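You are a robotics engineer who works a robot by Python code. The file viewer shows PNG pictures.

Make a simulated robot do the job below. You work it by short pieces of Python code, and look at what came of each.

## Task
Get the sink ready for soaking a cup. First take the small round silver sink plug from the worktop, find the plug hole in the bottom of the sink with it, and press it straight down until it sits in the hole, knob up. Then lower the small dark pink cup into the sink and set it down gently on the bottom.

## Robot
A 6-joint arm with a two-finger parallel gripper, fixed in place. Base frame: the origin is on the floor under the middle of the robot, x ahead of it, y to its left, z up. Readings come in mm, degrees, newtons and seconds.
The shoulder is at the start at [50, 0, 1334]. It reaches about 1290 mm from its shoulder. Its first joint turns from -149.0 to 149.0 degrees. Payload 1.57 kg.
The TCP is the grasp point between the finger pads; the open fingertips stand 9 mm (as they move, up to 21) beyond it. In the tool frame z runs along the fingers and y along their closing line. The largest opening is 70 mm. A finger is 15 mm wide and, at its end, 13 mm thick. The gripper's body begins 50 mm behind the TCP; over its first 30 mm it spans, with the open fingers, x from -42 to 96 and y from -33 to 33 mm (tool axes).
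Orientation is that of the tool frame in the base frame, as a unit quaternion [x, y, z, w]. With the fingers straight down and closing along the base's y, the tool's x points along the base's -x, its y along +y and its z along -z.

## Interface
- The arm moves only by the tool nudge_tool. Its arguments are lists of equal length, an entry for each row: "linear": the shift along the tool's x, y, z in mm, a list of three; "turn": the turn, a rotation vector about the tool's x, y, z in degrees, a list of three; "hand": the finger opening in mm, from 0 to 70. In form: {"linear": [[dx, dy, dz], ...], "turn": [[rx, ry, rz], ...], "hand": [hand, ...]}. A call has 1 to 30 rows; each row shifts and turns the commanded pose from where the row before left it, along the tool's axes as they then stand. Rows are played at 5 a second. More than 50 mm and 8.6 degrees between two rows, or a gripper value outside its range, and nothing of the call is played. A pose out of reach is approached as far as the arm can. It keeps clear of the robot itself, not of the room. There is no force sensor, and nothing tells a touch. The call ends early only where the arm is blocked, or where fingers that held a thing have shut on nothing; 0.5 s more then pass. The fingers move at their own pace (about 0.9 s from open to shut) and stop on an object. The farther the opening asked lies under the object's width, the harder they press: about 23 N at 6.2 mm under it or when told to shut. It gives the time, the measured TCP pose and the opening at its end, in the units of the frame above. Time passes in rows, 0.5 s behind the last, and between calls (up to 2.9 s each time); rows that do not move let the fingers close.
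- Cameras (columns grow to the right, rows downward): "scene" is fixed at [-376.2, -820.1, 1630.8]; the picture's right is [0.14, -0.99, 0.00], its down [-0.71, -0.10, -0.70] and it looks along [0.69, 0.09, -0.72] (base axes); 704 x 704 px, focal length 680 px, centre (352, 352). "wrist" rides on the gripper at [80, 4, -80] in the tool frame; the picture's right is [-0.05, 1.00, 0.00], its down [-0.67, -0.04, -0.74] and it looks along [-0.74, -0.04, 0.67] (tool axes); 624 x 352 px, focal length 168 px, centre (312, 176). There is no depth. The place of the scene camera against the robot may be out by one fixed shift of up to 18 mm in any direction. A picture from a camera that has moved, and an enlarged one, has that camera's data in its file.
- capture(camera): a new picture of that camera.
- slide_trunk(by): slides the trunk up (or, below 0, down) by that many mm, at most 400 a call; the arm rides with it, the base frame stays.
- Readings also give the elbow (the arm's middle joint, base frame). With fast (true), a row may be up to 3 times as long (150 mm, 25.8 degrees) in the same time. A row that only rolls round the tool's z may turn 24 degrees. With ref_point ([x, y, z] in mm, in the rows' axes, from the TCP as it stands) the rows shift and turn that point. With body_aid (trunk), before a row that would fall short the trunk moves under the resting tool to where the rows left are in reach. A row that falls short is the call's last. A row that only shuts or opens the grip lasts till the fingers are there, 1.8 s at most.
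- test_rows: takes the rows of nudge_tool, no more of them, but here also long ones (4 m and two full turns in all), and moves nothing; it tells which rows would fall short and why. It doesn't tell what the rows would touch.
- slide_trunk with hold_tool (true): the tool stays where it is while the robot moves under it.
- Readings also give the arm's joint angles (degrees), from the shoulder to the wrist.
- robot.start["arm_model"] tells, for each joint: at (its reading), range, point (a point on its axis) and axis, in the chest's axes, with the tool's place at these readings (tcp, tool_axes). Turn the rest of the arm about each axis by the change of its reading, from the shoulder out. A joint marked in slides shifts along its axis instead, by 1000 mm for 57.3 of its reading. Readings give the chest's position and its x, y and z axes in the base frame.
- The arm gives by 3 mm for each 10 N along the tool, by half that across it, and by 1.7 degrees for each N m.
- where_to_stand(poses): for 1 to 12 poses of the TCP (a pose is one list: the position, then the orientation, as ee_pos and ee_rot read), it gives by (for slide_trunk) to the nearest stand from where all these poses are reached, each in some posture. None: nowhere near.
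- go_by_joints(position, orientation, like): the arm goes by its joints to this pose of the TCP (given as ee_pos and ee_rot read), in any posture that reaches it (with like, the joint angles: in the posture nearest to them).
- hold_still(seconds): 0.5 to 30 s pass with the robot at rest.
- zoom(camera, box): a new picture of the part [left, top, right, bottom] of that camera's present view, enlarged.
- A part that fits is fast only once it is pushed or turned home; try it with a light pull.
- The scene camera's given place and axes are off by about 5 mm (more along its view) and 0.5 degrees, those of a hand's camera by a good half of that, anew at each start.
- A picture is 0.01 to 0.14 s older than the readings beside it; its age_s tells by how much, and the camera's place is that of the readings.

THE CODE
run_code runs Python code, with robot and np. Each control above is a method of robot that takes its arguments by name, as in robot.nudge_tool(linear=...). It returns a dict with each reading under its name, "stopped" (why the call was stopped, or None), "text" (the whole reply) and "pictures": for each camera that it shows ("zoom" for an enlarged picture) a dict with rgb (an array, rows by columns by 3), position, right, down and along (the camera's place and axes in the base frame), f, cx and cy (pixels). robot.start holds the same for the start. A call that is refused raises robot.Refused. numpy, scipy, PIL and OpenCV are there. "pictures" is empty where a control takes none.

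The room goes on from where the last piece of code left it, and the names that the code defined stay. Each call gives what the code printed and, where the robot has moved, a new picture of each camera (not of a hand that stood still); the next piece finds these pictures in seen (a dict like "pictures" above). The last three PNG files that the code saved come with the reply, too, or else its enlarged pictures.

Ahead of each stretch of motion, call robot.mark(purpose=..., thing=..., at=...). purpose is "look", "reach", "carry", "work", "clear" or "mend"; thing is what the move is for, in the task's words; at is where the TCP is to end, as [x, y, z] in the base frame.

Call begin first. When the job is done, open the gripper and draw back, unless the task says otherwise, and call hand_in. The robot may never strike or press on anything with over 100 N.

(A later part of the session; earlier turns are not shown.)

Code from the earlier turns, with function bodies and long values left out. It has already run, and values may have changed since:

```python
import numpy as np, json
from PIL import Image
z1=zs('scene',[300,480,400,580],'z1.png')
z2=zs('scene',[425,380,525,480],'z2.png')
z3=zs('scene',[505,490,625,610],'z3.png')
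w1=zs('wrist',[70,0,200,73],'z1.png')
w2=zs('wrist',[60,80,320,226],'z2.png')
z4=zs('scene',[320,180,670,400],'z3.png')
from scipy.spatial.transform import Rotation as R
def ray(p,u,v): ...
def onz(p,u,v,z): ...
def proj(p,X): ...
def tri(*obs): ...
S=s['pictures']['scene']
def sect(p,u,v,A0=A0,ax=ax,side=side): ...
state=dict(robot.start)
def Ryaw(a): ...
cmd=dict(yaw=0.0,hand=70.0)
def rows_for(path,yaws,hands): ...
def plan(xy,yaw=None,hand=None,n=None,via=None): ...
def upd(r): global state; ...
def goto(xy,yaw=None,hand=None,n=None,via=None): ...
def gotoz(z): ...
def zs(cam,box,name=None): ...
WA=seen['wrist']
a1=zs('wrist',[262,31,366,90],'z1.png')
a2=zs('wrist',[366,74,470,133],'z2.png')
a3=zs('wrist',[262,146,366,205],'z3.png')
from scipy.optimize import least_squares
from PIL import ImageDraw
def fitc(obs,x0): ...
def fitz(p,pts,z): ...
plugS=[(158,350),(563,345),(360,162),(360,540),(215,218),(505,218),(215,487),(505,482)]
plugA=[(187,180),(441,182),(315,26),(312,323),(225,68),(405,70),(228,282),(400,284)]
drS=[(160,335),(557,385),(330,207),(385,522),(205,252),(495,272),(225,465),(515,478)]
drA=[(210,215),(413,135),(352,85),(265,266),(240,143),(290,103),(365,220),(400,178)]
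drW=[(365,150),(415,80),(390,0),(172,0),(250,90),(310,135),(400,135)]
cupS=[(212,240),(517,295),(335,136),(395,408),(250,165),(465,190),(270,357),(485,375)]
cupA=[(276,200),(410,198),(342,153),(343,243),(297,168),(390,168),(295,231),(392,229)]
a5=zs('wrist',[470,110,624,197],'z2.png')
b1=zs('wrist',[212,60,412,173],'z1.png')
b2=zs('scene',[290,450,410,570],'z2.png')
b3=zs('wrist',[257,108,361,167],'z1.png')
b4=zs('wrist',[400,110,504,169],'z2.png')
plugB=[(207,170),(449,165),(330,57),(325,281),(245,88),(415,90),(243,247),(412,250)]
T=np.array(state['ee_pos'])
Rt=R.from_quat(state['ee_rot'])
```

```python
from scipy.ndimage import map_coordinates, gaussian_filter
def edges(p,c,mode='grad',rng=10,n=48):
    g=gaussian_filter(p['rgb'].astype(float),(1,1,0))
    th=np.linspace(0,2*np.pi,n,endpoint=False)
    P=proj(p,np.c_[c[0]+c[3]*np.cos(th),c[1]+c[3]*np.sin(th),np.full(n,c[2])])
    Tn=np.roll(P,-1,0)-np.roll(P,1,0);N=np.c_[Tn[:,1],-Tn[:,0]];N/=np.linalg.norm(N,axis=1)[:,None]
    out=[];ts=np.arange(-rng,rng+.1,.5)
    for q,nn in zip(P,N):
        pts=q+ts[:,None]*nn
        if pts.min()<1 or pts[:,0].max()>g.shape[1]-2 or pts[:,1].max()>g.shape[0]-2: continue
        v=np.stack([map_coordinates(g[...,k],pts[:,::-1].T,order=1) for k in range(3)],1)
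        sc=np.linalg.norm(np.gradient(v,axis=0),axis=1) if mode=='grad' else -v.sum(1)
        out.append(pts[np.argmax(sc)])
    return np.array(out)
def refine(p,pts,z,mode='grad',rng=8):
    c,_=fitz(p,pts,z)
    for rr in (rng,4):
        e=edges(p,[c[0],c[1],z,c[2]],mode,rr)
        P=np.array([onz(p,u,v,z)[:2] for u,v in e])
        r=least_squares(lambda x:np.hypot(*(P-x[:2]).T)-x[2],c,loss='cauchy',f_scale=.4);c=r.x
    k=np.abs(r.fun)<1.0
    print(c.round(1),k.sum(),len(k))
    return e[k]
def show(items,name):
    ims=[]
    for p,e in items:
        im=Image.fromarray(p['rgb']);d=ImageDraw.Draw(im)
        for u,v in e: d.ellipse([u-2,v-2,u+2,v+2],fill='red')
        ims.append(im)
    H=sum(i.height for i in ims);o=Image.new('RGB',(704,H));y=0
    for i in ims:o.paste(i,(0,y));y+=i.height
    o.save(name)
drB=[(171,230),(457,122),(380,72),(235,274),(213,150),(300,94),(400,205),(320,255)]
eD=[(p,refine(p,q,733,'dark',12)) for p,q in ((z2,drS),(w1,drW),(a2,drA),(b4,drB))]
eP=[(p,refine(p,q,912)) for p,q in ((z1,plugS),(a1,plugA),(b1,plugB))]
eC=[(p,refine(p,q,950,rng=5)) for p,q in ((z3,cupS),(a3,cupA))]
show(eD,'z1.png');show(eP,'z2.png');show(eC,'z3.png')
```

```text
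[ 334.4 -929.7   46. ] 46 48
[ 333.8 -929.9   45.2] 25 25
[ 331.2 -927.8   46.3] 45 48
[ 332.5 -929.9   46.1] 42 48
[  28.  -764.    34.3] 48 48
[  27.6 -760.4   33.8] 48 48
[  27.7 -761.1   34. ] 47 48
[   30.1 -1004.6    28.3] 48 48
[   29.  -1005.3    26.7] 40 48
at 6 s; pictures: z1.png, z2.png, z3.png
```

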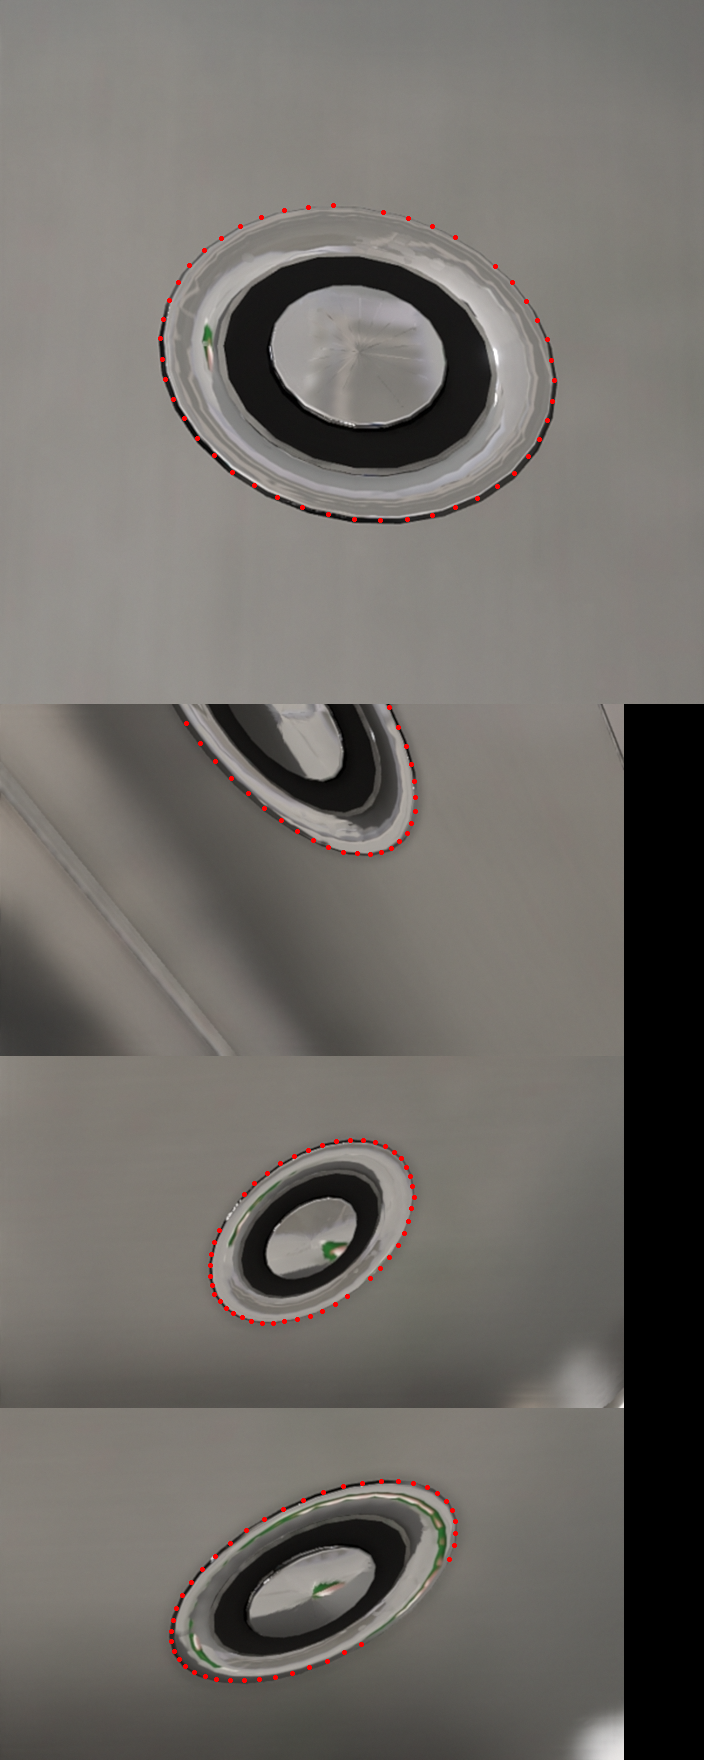

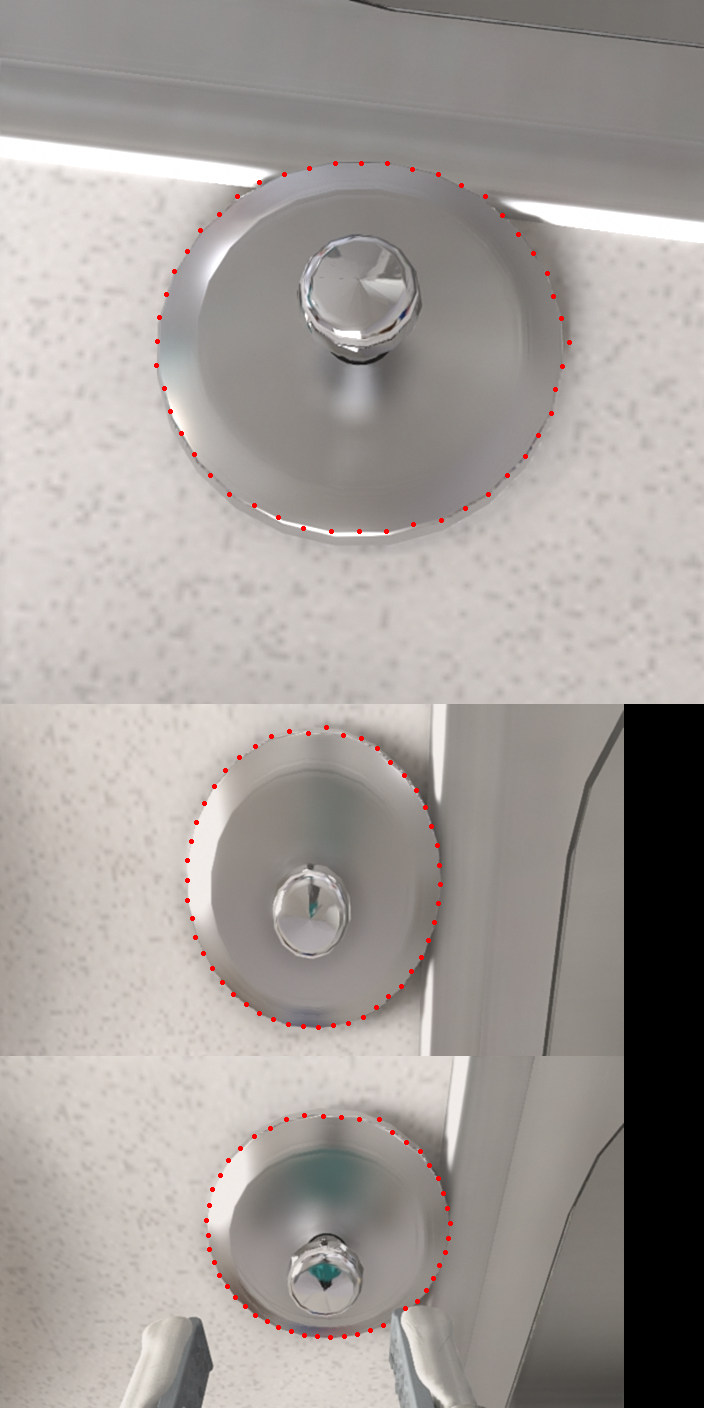

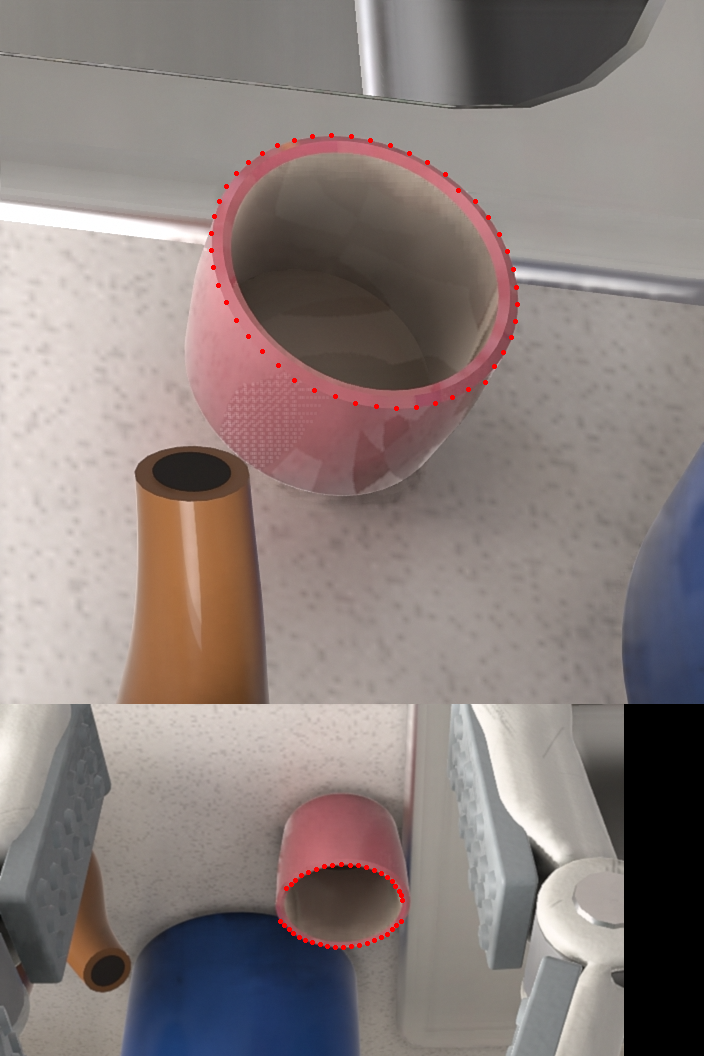

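```python
def isS(p): return abs(p['position'][0]+376.2)<1
def key(p): return tuple(np.round(p['position'],0))
def corr(p,x,dv=None):
    M=np.c_[p['right'],p['down'],p['along']]
    U,_,V=np.linalg.svd(M);M=U@V
    x=np.array(x,float)+(0 if dv is None else dv)
    M2=M@R.from_rotvec(np.radians(x[3:])).as_matrix()
    q={k:p[k] for k in ('f','cx','cy','rgb')}
    q.update(position=np.array(p['position'])+M@x[:3],right=M2[:,0],down=M2[:,1],along=M2[:,2]);return q
def onzv(p,E,z):
    E=np.array(E,float);d=p['along']+np.outer((E[:,0]-p['cx'])/p['f'],p['right'])+np.outer((E[:,1]-p['cy'])/p['f'],p['down'])
    return p['position']+d*((z-p['position'][2])/d[:,2])[:,None]
TB,RB=T.copy(),Rt
circ=dict(drain=([333,-929,733,46],eD),plug=([28,-761,912,34],eP),cup=([30,-1004,950,28],[eC[0],(a3,np.array(cupA))]))
pnts=dict(knob=([27,-761,934],[(z1,359,283),(a1,310,214),(b3,354,165)]),tea=([-52,-955,1018],[(z3,192,472),(a3,107,266)]),
  dap=([333,-929,733],[(z2,358,353),(b4,314,186)]),spNR=([632,-1039,933],[(z4,473,234),(w2,175,228),(a5,327,260)]),spFL=([679,-937,935],[(z4,358,189),(w2,290,252),(a5,610,131)]))
def bundle():
    keys=sorted({key(p) for c in circ.values() for p,_ in c[1] if not isS(p)}|{key(o[0]) for c in pnts.values() for o in c[1] if not isS(o[0])})
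    x0=np.r_[np.zeros(12+6*len(keys)),np.concatenate([c[0] for c in circ.values()]),np.concatenate([c[0] for c in pnts.values()]),17.]
    def res(x):
        def C(p):
            if isS(p): return corr(p,x[:6])
            i=12+6*keys.index(key(p));return corr(p,x[6:12],x[i:i+6])
        o=[x[:6]/[8,8,10,.4,.4,.4],x[6:12]/[2,2,3,.25,.25,.25],x[12:12+6*len(keys)]/np.tile([.5,.5,.5,.06,.06,.06],len(keys))]
        i=12+6*len(keys)
        for c in circ.values():
            y=x[i:i+4];i+=4
            for p,e in c[1]:
                X=onzv(C(p),e,y[2]);o.append((np.hypot(X[:,0]-y[0],X[:,1]-y[1])-y[3])/0.8)
        for c in pnts.values():
            y=x[i:i+3];i+=3
            for p,u,v in c[1]: o.append((proj(C(p),y)-[u,v])/2.5)
        pr=proj(corr(b3,x[6:12]),[TB+RB.apply([a,b,x[-1]]) for a in (7.5,-7.5) for b in (-21.7,21.7)])
        o.append(((pr-[(116,218),(485,202),(140,305),(477,290)])/[8,14]).ravel());o.append([(x[-1]-17.5)/2])
        o.append([(proj(C(b2),TB+RB.apply([0,-35,-10]))[0]-346)/5])
        return np.concatenate(o)
    r=least_squares(res,x0);x=r.x;sd=np.sqrt(np.diag(np.linalg.inv(r.jac.T@r.jac)))
    print('scene',x[:6].round(2),'wrist',x[6:12].round(2),'cost',round(r.cost,1),'tip',x[-1].round(1))
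    i=12+6*len(keys);out={}
    for n in circ: out[n]=x[i:i+4];print(n,x[i:i+4].round(1),sd[i:i+4].round(1));i+=4
    for n in pnts: out[n]=x[i:i+3];print(n,x[i:i+3].round(1),sd[i:i+3].round(1));i+=3
    out['S']=x[:6];out['W']=x[6:12];return out
B=bundle()
def CC(p): return corr(p,B['S'] if isS(p) else B['W'])
# worktop height by texture correlation
def patch(p,x0,x1,y0,y1,z,st=.4):
    X,Y=np.meshgrid(np.arange(x0,x1,st),np.arange(y0,y1,st));P=proj(p,np.c_[X.ravel(),Y.ravel(),np.full(X.size,z)])
    g=map_coordinates(p['rgb'].mean(2),P[:,::-1].T,order=1).reshape(X.shape);return gaussian_filter(g,1)-gaussian_filter(g,8)
import cv2
best=[]
for z in np.arange(885,915,1.):
    A_=patch(CC(z1),-35,-12,-805,-720,z).astype('f4');B_=patch(CC(b1),-38,-9,-806,-719,z).astype('f4')
    m=cv2.matchTemplate(B_,A_,cv2.TM_CCOEFF_NORMED);best.append((round(float(m.max()),2),z,np.unravel_index(m.argmax(),m.shape)))
print(sorted(best)[-5:])
```

```text
scene [-6.88 -8.61  7.33 -0.5   0.14 -0.18] wrist [ 3.21 -0.44 -1.16  0.09 -0.12  0.  ] cost 39.6 tip 17.7
drain [ 330.4 -924.5  737.6   45.5] [1.3 1.7 2.5 0.2]
plug [  30.5 -759.4  912.4   33.9] [0.6 0.8 2.  0.2]
cup [  31.8 -998.2  953.5   28. ] [1.1 1.6 2.1 0.2]
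knob [  29.  -759.5  934.9] [0.6 0.8 2. ]
tea [ -48.7 -949.  1021.2] [1.1 1.5 2.1]
dap [ 330.8 -924.4  739.8] [2.1 1.8 3.2]
spNR [  624.8 -1030.1   935.3] [3.7 3.2 3. ]
spFL [ 673.1 -933.1  935.8] [4.6 3.  3.2]
[(0.23, np.float64(892.0), (np.int64(0), np.int64(8))), (0.24, np.float64(896.0), (np.int64(0), np.int64(15))), (0.25, np.float64(893.0), (np.int64(0), np.int64(10))), (0.25, np.float64(894.0), (np.int64(0), np.int64(12))), (0.26, np.float64(895.0), (np.int64(0), np.int64(14)))]
at 6 s; pictures: none, as the robot has not moved
```

```python
robot.mark(purpose='reach',thing='sink plug',at=[29.3,-759.5,940])
goto([29.3,-759.5],n=2)
gotoz(940)
c1=zs('wrist',[237,105,381,186],'z1.png')
c2=zs('scene',[290,460,410,580],'z2.png')
TC=np.array(state['ee_pos'])
print(proj(CC(c1),B['knob']))
```

```text
time_s: 7.4
ee_pos: [30.8, -757.5, 968.9]
ee_rot: [0.707, 0.708, 0.001, 0.0]
finger_gap: 43.4
joint angles: [91.5, 0.0, 6.6, 9.4, 0.1, -90.1, -1.7]
elbow: [34.1, -658.5, 1152.9]
joints allow a turn about the tool's z of: [170.0, -170.0]
trunk travel left (down, up): [-651.0, 319.0]
chest position: [-1.3, 0.3, 1156.0]
chest axes: [[1.0, -0.0001, 0.0002], [0.0001, 1.0, 0.0001], [-0.0002, -0.0001, 1.0]]
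time_s: 8.3
ee_pos: [30.3, -760.3, 940.9]
ee_rot: [0.707, 0.708, 0.001, 0.0]
finger_gap: 43.4
joint angles: [91.5, 0.0, 6.6, 9.4, 0.1, -90.1, -1.7]
elbow: [32.6, -658.6, 1126.2]
trunk travel left (down, up): [-622.0, 348.0]
chest position: [-0.3, -0.0, 1125.3]
chest axes: [[1.0, -0.0001, 0.0001], [0.0001, 1.0, 0.0], [-0.0001, 0.0, 1.0]]
[304.14236397 251.25199226]
at 8 s; pictures: scene, wrist, z1.png, z2.png
```

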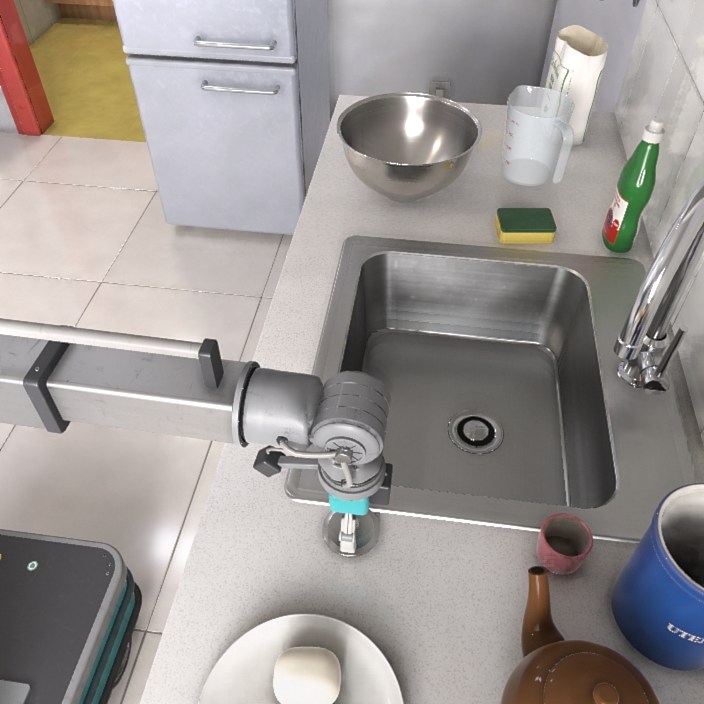

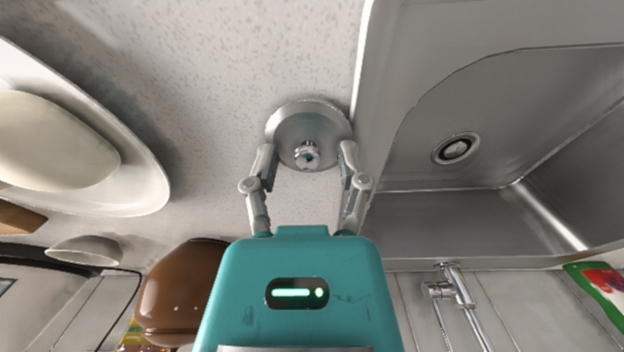

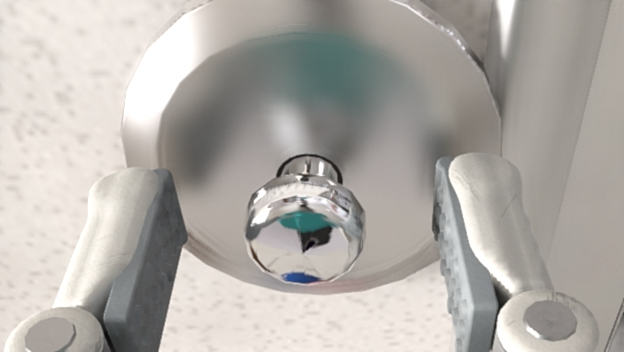

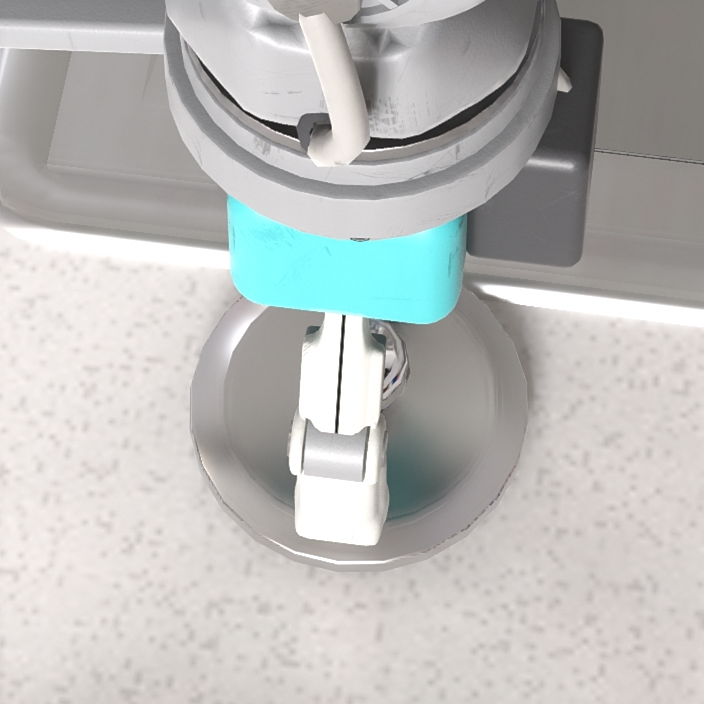

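```python
def grip(h,n=1):
    cmd['hand']=h
    return upd(robot.nudge_tool(linear=[[0,0,0]]*n,turn=[[0,0,0]]*n,hand=[h]*n))
c0=zs('wrist',[229,90,389,180])
robot.mark(purpose='reach',thing='sink plug',at=[30,-759.5,940])
grip(0)
d1=zs('wrist',[229,90,389,180],'z1.png')
d2=zs('scene',[290,460,410,580],'z2.png')
Image.fromarray(c0['rgb']).save('z3.png')
```

```text
time_s: 9.3
ee_pos: [30.2, -760.4, 941.0]
ee_rot: [0.707, 0.708, 0.001, 0.0]
finger_gap: 20.8
joint angles: [91.5, 0.0, 6.6, 9.4, 0.1, -90.1, -1.7]
elbow: [32.6, -658.6, 1126.2]
joints allow a turn about the tool's z of: [170.0, -170.0]
trunk travel left (down, up): [-622.0, 348.0]
chest position: [-0.3, -0.0, 1125.4]
chest axes: [[1.0, -0.0001, 0.0001], [0.0001, 1.0, 0.0], [-0.0001, 0.0, 1.0]]
at 9 s; pictures: scene, wrist, z1.png, z2.png, z3.png
```

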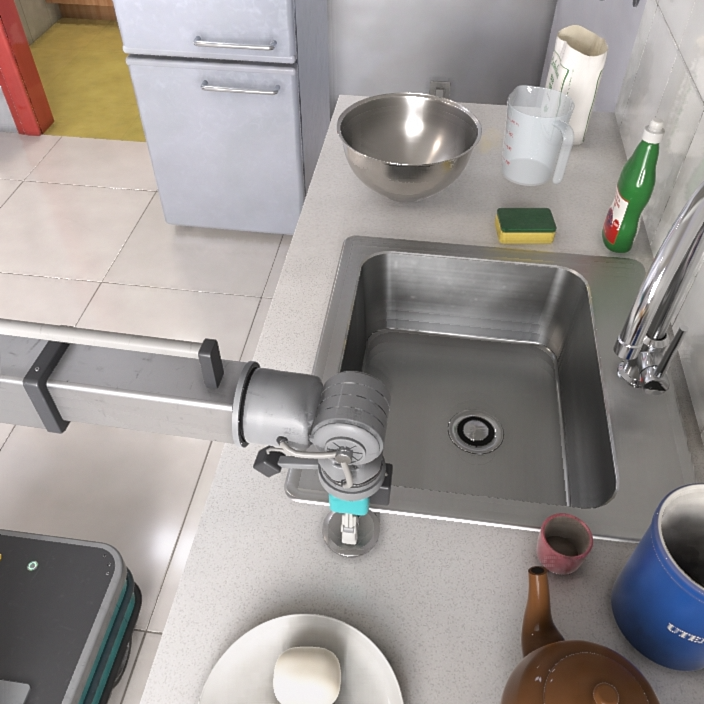

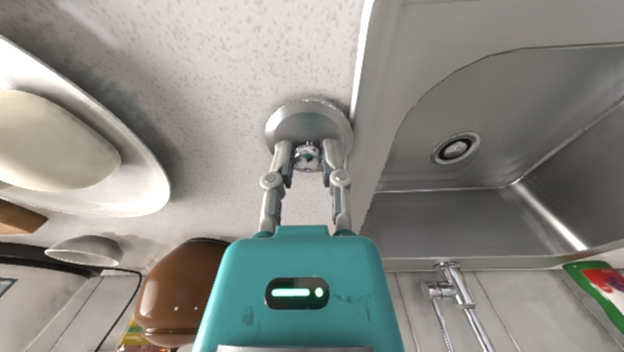

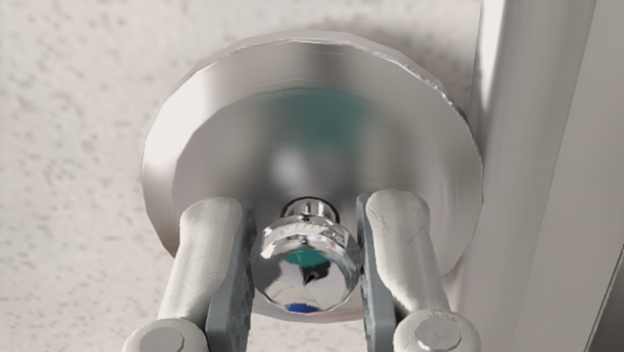

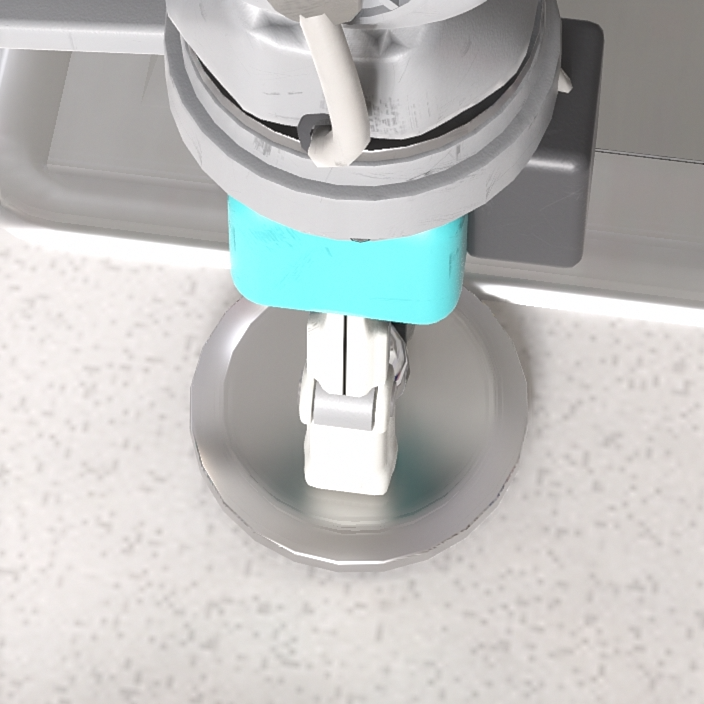

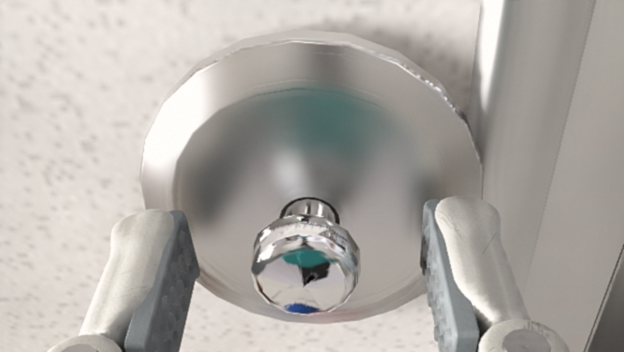

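```python
robot.mark(purpose='carry',thing='sink plug',at=[330,-924.5,800])
gotoz(985)
e1=zs('wrist',[229,90,389,180],'z1.png')
if state['finger_gap']>15:
    goto([329.5,-924.5])
    f1=zs('wrist',[229,90,389,180],'z2.png')
    u,v=proj(CC(robot.capture(camera='wrist')['pictures']['wrist']),B['drain'][:3])
    f2=zs('wrist',[int(u)-70,int(v)-39,int(u)+70,int(v)+40],'z3.png')
```

```text
time_s: 10.5
ee_pos: [29.7, -760.0, 985.2]
ee_rot: [0.707, 0.708, 0.001, 0.0]
finger_gap: 20.8
joint angles: [91.5, 0.0, 6.6, 9.4, 0.1, -90.1, -1.7]
elbow: [32.4, -660.6, 1171.2]
trunk travel left (down, up): [-666.0, 304.0]
chest position: [-0.2, 0.1, 1171.7]
chest axes: [[1.0, -0.0001, 0.0001], [0.0001, 1.0, 0.0001], [-0.0001, -0.0001, 1.0]]
time_s: 13.4
ee_pos: [330.1, -924.7, 984.4]
ee_rot: [0.707, 0.708, 0.001, 0.0]
finger_gap: 20.8
joint angles: [73.2, 0.0, 12.7, 15.2, 0.1, -90.1, 16.7]
elbow: [298.3, -831.1, 1168.1]
joints allow a turn about the tool's z of: [150.0, -190.0]
trunk travel left (down, up): [-666.0, 304.0]
chest position: [-0.1, 0.0, 1171.6]
chest axes: [[1.0, -0.0001, 0.0], [0.0001, 1.0, 0.0001], [0.0, -0.0001, 1.0]]
at 13 s; pictures: scene, wrist, z1.png, z2.png, z3.png
```

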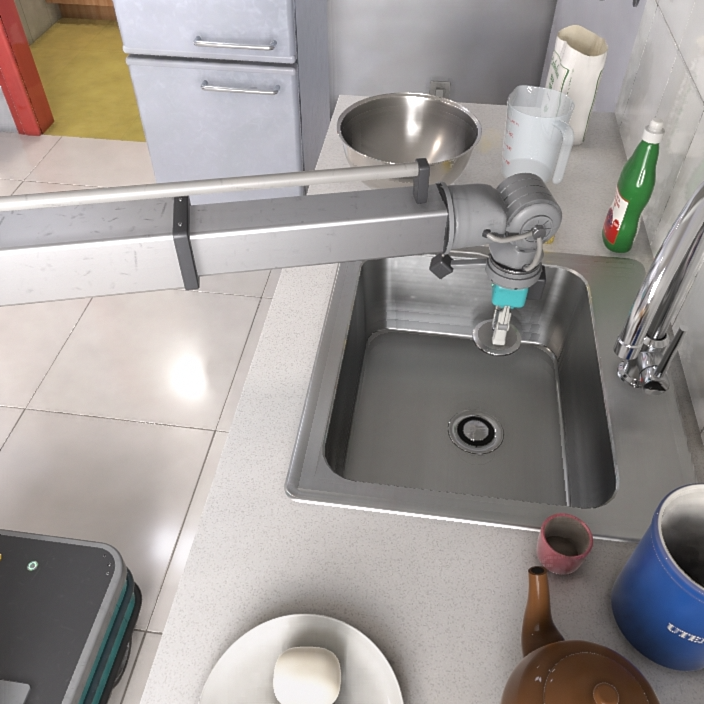

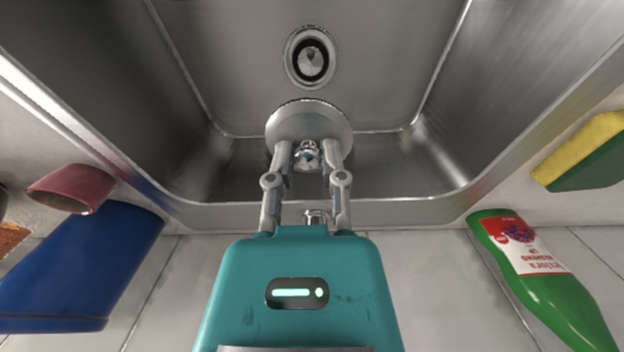

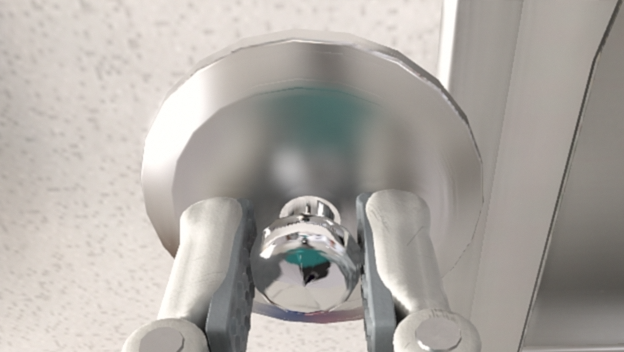

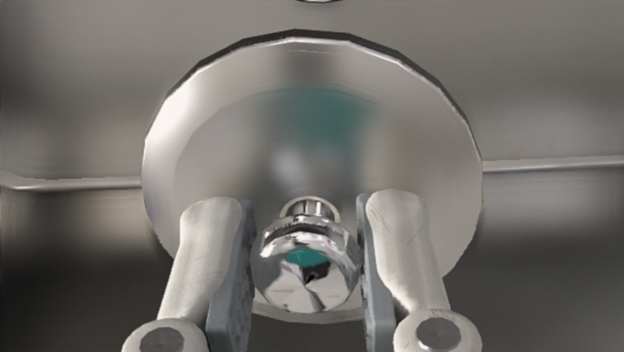

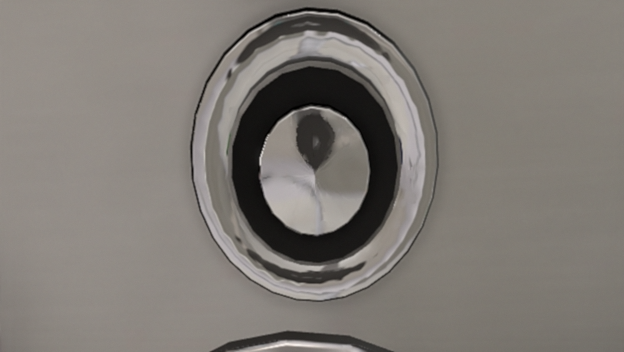

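```python
WF=seen['wrist'];SF=seen['scene'];TF=np.array(state['ee_pos'])
drF=[(191,160),(438,160),(312,9),(315,300),(225,50),(400,52),(228,258),(402,258)]
eD.append((f2,refine(f2,drF,737,'dark',10)))
pnts['dap'][1].append((f2,315,173))
pnts['knob'][1].append((c1,305,252))
f3=zs('wrist',[10,150,150,229],'z1.png')
f4=zs('scene',[447,280,547,380],'z2.png')
f5=zs('scene',[150,150,470,470],'z3.png')
B=bundle()
# rim of the sink: back inner edge and side edges
for z in (900,905,910,915):
    print(z,'back edge y',onz(CC(WF),380,202,z)[1].round(1),onz(CC(SF),603,400,z)[1].round(1),'far edge x',onz(CC(WF),560,110,z)[0].round(1),onz(CC(w2),300,156,z)[0].round(1),onz(CC(z4),300,287,z)[0].round(1), 'near edge x',onz(CC(b1),540,255,z)[0].round(1),onz(CC(z3),200,78,z)[0].round(1))
axF=np.array([np.cos(np.radians(73.2)),-np.sin(np.radians(73.2)),0]);sdF=np.array([axF[1],-axF[0],0])
for n,(u,v) in dict(collar=(195,290),tube=(300,266),tube2=(150,293)).items(): print(n,sect(CC(SF),u,v,np.array([50,0,1171.3]),axF,sdF))
```

```text
[ 328.3 -925.    45.6] 48 48
scene [-6.25 -8.27  7.97 -0.47  0.07 -0.28] wrist [ 3.07 -0.39 -1.03  0.1   0.   -0.06] cost 40.7 tip 17.6
drain [ 331.1 -923.8  737.7   45.5] [0.7 0.9 2.  0.1]
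plug [  30.7 -759.3  912.5   33.9] [0.5 0.6 1.9 0.1]
cup [  32.6 -997.9  953.6   28. ] [0.8 1.2 2.  0.1]
knob [  29.2 -759.4  935.1] [0.6 0.7 1.9]
tea [ -48.  -949.  1021.2] [0.9 1.2 2.1]
dap [ 331.5 -923.5  740. ] [1.1 1.1 2.3]
spNR [  625.5 -1028.5   935.6] [3.3 2.6 2.8]
spFL [ 673.4 -931.4  936.3] [4.3 2.4 3. ]
900 back edge y -1100.7 -1078.9 far edge x 586.1 568.9 576.1 near edge x 103.7 104.1
905 back edge y -1092.9 -1077.1 far edge x 578.6 565.3 569.7 near edge x 101.2 100.9
910 back edge y -1085.0 -1075.2 far edge x 571.0 561.7 563.2 near edge x 98.8 97.7
915 back edge y -1077.2 -1073.4 far edge x 563.4 558.1 556.8 near edge x 96.3 94.5
collar ([(-40, np.float64(-108.7)), (-30, np.float64(-100.3)), (0, np.float64(-75.0)), (25, np.float64(-53.8)), (30, np.float64(-49.6)), (35, np.float64(-45.4)), (40, np.float64(-41.2))], np.float64(57.3), 574)
tube ([(-40, np.float64(-86.2)), (-30, np.float64(-78.1)), (0, np.float64(-53.8)), (25, np.float64(-33.5)), (30, np.float64(-29.5)), (35, np.float64(-25.4)), (40, np.float64(-21.3))], np.float64(41.8), 694)
tube2 ([(-40, np.float64(-106.5)), (-30, np.float64(-98.1)), (0, np.float64(-72.8)), (25, np.float64(-51.8)), (30, np.float64(-47.6)), (35, np.float64(-43.4)), (40, np.float64(-39.2))], np.float64(55.7), 524)
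at 13 s; pictures: z1.png, z2.png, z3.png
```

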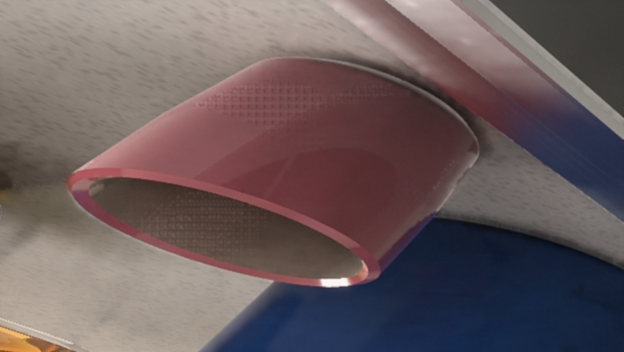

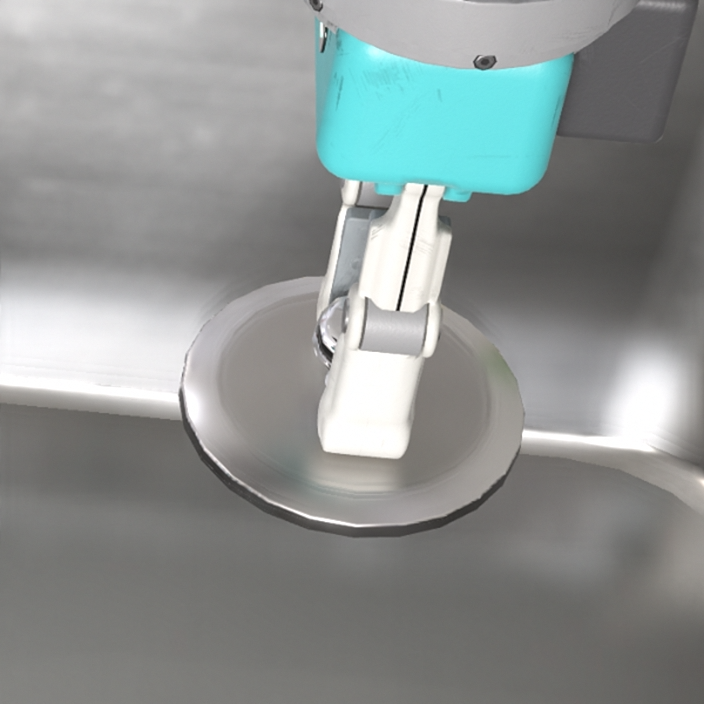

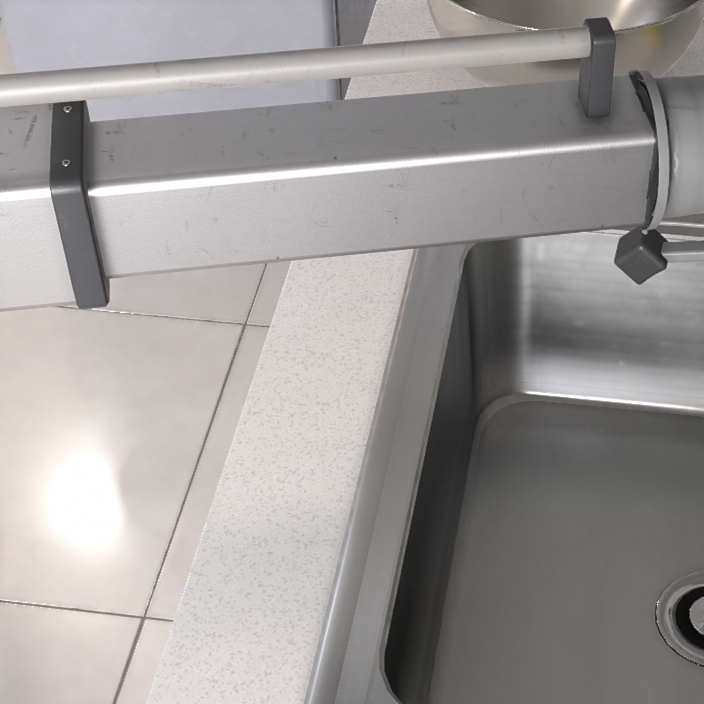

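```python
robot.mark(purpose='carry',thing='sink plug',at=[330,-924.5,792])
gotoz(792)
g1=zs('wrist',[219,75,399,177],'z1.png')
g2=zs('scene',[425,375,525,475],'z2.png')
g3=zs('scene',[170,260,470,560],'z3.png')
```

```text
time_s: 16.1
ee_pos: [330.1, -925.9, 793.1]
ee_rot: [0.707, 0.708, 0.001, 0.0]
finger_gap: 20.8
joint angles: [73.2, 0.0, 12.7, 15.2, 0.1, -90.1, 16.7]
elbow: [297.9, -828.2, 977.4]
trunk travel left (down, up): [-474.0, 496.0]
chest position: [0.3, -0.7, 978.5]
chest axes: [[1.0, -0.0001, 0.0], [0.0001, 1.0, 0.0001], [0.0, -0.0001, 1.0]]
at 16 s; pictures: scene, wrist, z1.png, z2.png, z3.png
```

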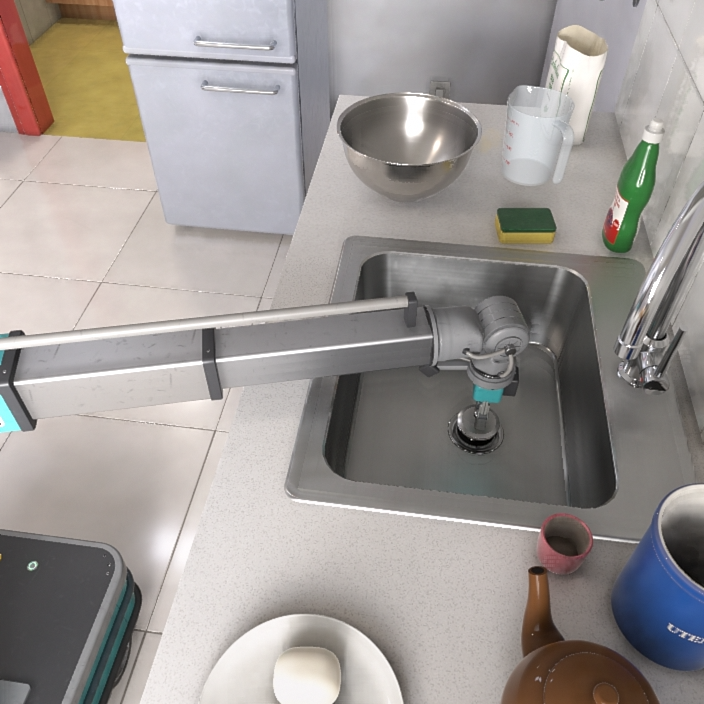

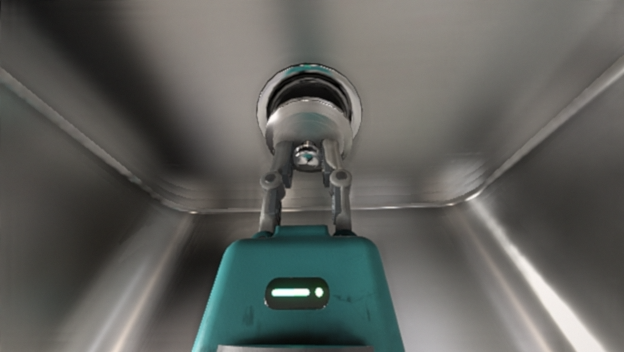

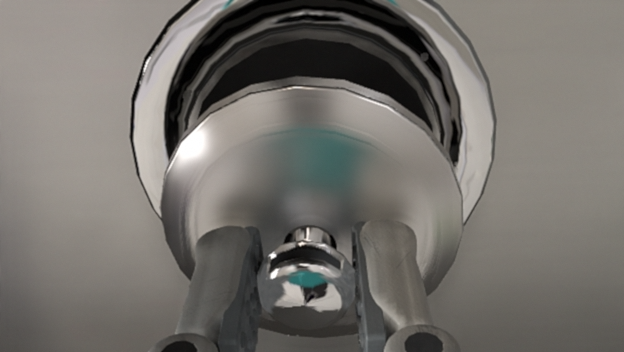

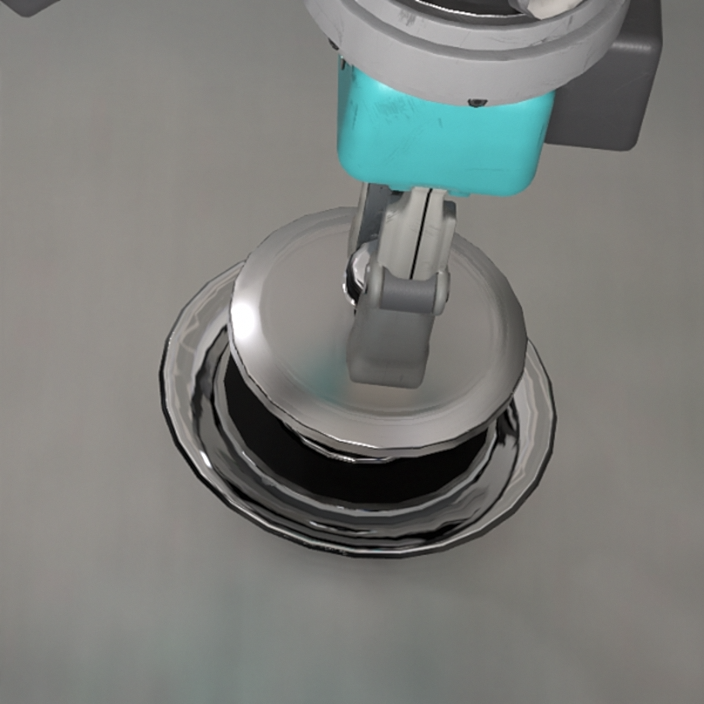

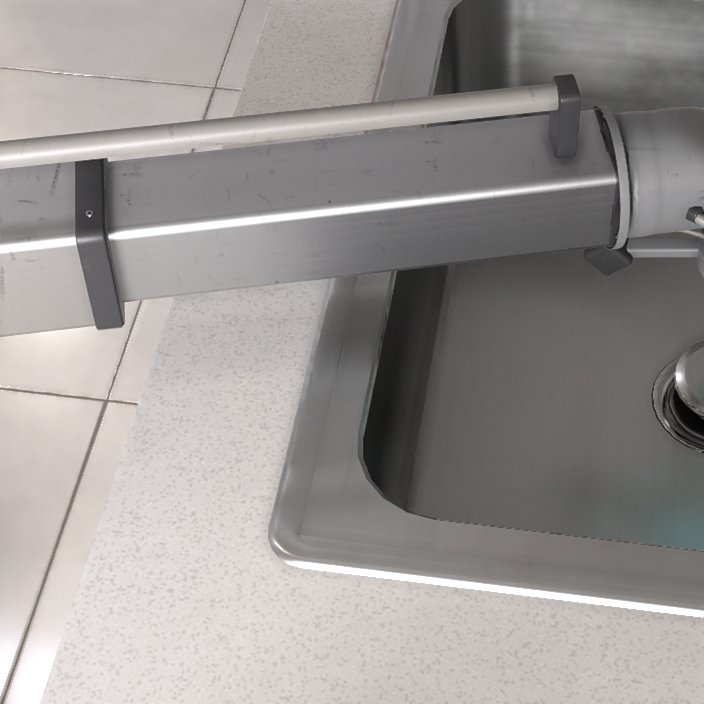

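```python
g4=zs('wrist',[199,55,419,179])
def circpts(p,c,n=12):
    th=np.linspace(0,2*np.pi,n,endpoint=False)
    return proj(p,np.c_[c[0]+c[3]*np.cos(th),c[1]+c[3]*np.sin(th),np.full(n,c[2])])
eG=refine(CC(g4),circpts(CC(g4),B['drain']),737.7,'dark',8)
eG=eG[eG[:,1]<225]
pl=[330.8,-924.3,763.8,33.9]
ePG=refine(CC(g4),circpts(CC(g4),pl),763.8,'grad',6);ePG=ePG[ePG[:,1]<270]
ePS=refine(CC(g2),circpts(CC(g2),pl),763.8,'grad',6)
show([(g4,np.r_[eG,ePG]),(g2,ePS)],'z1.png')
print('drain',fitc([(CC(g4),eG),(CC(z2),eD[0][1])],B['drain']))
print('plug',fitc([(CC(g4),ePG),(CC(g2),ePS)],pl))
```

```text
[ 330.6 -923.4   45.8] 35 48
[ 330.9 -925.4   34.7] 39 48
[ 331.3 -924.6   34.3] 45 48
drain (array([ 330.6, -923.4,  738.3,   45.5]), 0.31)
plug (array([ 330.8, -924.6,  764.5,   34.3]), 0.42)
at 16 s; pictures: z1.png
```

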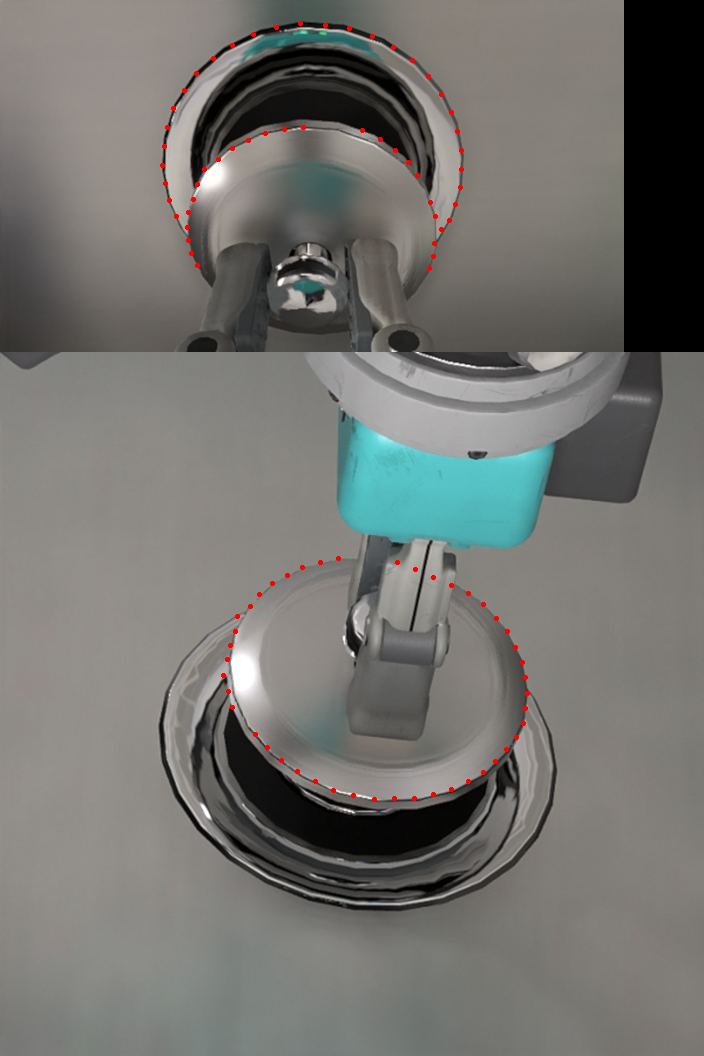

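```python
robot.mark(purpose='work',thing='sink plug',at=[330,-924,771])
upd(robot.nudge_tool(linear=[[1.1,-0.2,0]],turn=[[0,0,0]],hand=[0]))
upd(robot.slide_trunk(by=-21))
h1=zs('wrist',[199,55,419,179],'z1.png')
h2=zs('scene',[425,375,525,475],'z2.png')
def shift(pa,pb,box):
    l,t,r_,b=box
    A_=pa['rgb'][t:b,l:r_];m=cv2.matchTemplate(pb['rgb'],A_,cv2.TM_CCOEFF_NORMED);i=np.unravel_index(m.argmax(),m.shape)
    return (int(i[1]-l),int(i[0]-t)),round(float(m.max()),2)
print(shift(g2,h2,(330,120,560,200)), proj(CC(g2),[300,-924,845-21])-proj(CC(g2),[300,-924,845]))
print(shift(g2,h2,(345,260,455,395)), proj(CC(g2),[310,-924,785-21])-proj(CC(g2),[310,-925,785]))
```

```text
time_s: 16.4
ee_pos: [329.8, -923.6, 793.4]
ee_rot: [0.707, 0.708, 0.001, 0.0]
finger_gap: 20.8
joint angles: [73.2, 0.0, 12.6, 15.2, 0.1, -90.1, 16.7]
elbow: [300.3, -831.5, 980.7]
joints allow a turn about the tool's z of: [150.0, -190.0]
trunk travel left (down, up): [-474.0, 496.0]
chest position: [0.3, -0.7, 978.6]
chest axes: [[1.0, 0.0, 0.0], [0.0, 1.0, 0.0], [0.0, 0.0, 1.0]]
time_s: 17.1
ee_pos: [329.8, -922.9, 769.7]
ee_rot: [0.707, 0.708, 0.001, 0.0]
finger_gap: 20.8
joint angles: [73.2, 0.0, 12.6, 15.2, 0.1, -90.1, 16.7]
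elbow: [301.2, -830.6, 956.7]
trunk travel left (down, up): [-453.0, 517.0]
chest position: [-0.2, 0.3, 957.4]
chest axes: [[1.0, 0.0, -0.0001], [0.0, 1.0, 0.0002], [0.0001, -0.0002, 1.0]]
((-18, 61), 0.92) [-14.27434285  62.03124043]
((-17, 56), 0.82) [-17.58891415  56.71265109]
at 17 s; pictures: scene, wrist, z1.png, z2.png
```

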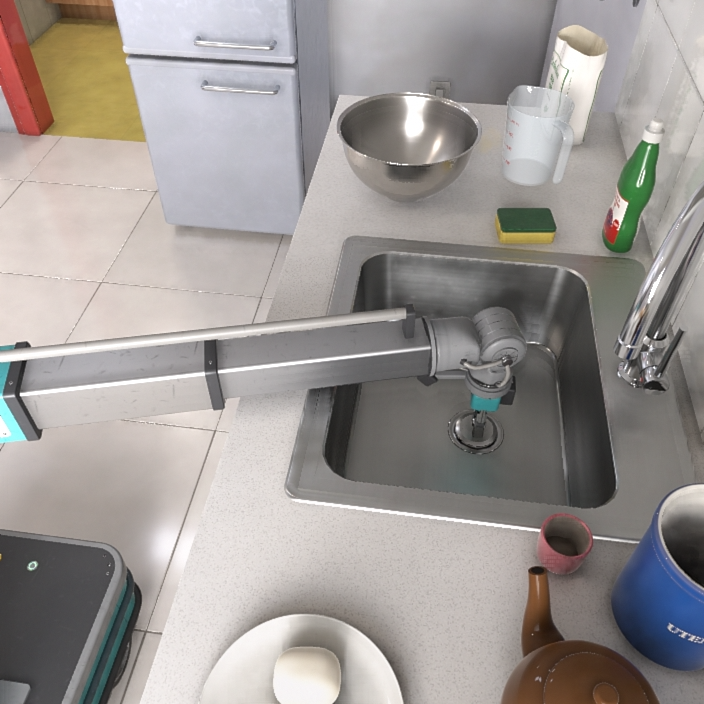

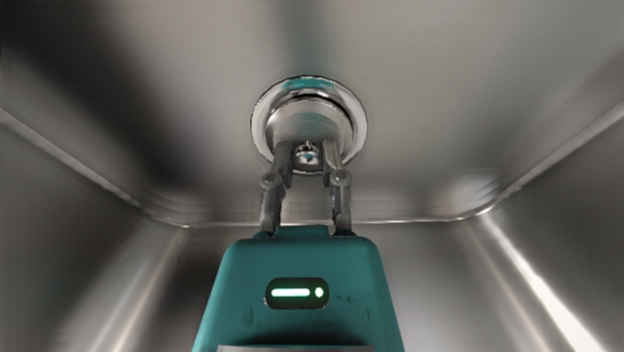

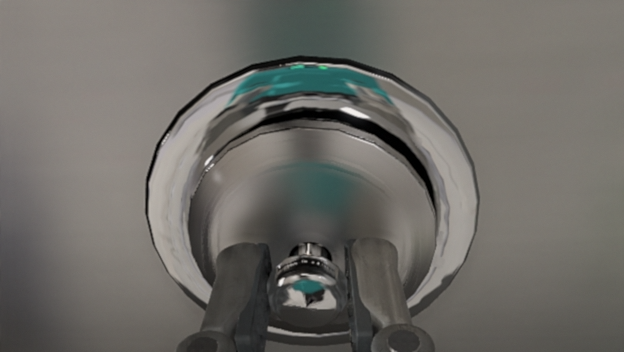

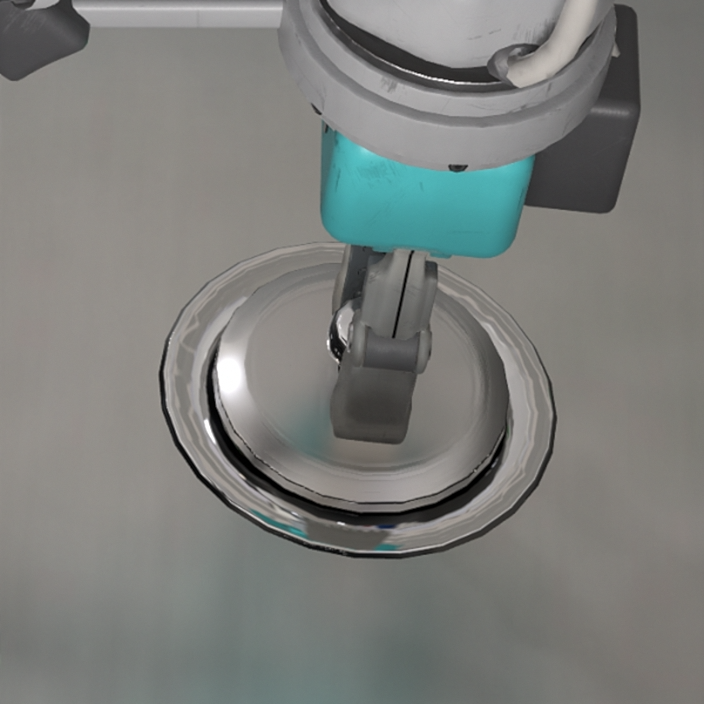

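```python
robot.mark(purpose='work',thing='sink plug',at=[330,-924,763])
upd(robot.slide_trunk(by=-8))
i1=zs('wrist',[199,55,419,179],'z1.png')
i2=zs('scene',[425,375,525,475],'z2.png')
i3=zs('scene',[190,300,390,500],'z3.png')
print('hand',shift(h2,i2,(315,180,540,262)), proj(CC(g2),[300,-924,824-8])-proj(CC(g2),[300,-924,824]))
print('finger',shift(h2,i2,(330,315,440,450)))
print('plug in hand',shift(h1,i1,(270,235,350,325)))
```

```text
time_s: 17.8
ee_pos: [330.7, -923.7, 766.9]
ee_rot: [0.706, 0.708, -0.001, 0.001]
finger_gap: 20.5
joint angles: [73.1, 0.0, 12.7, 15.2, 0.1, -90.0, 16.7]
elbow: [299.2, -830.3, 951.6]
trunk travel left (down, up): [-445.0, 525.0]
chest position: [-0.1, 1.3, 950.6]
chest axes: [[1.0, 0.0, 0.001], [0.0, 1.0, -0.003], [-0.001, 0.003, 1.0]]
hand ((-6, 9), 0.98) [-5.32761122 23.15191222]
finger ((-3, 3), 0.84)
plug in hand ((-1, 6), 0.82)
at 18 s; pictures: scene, wrist, z1.png, z2.png, z3.png
```

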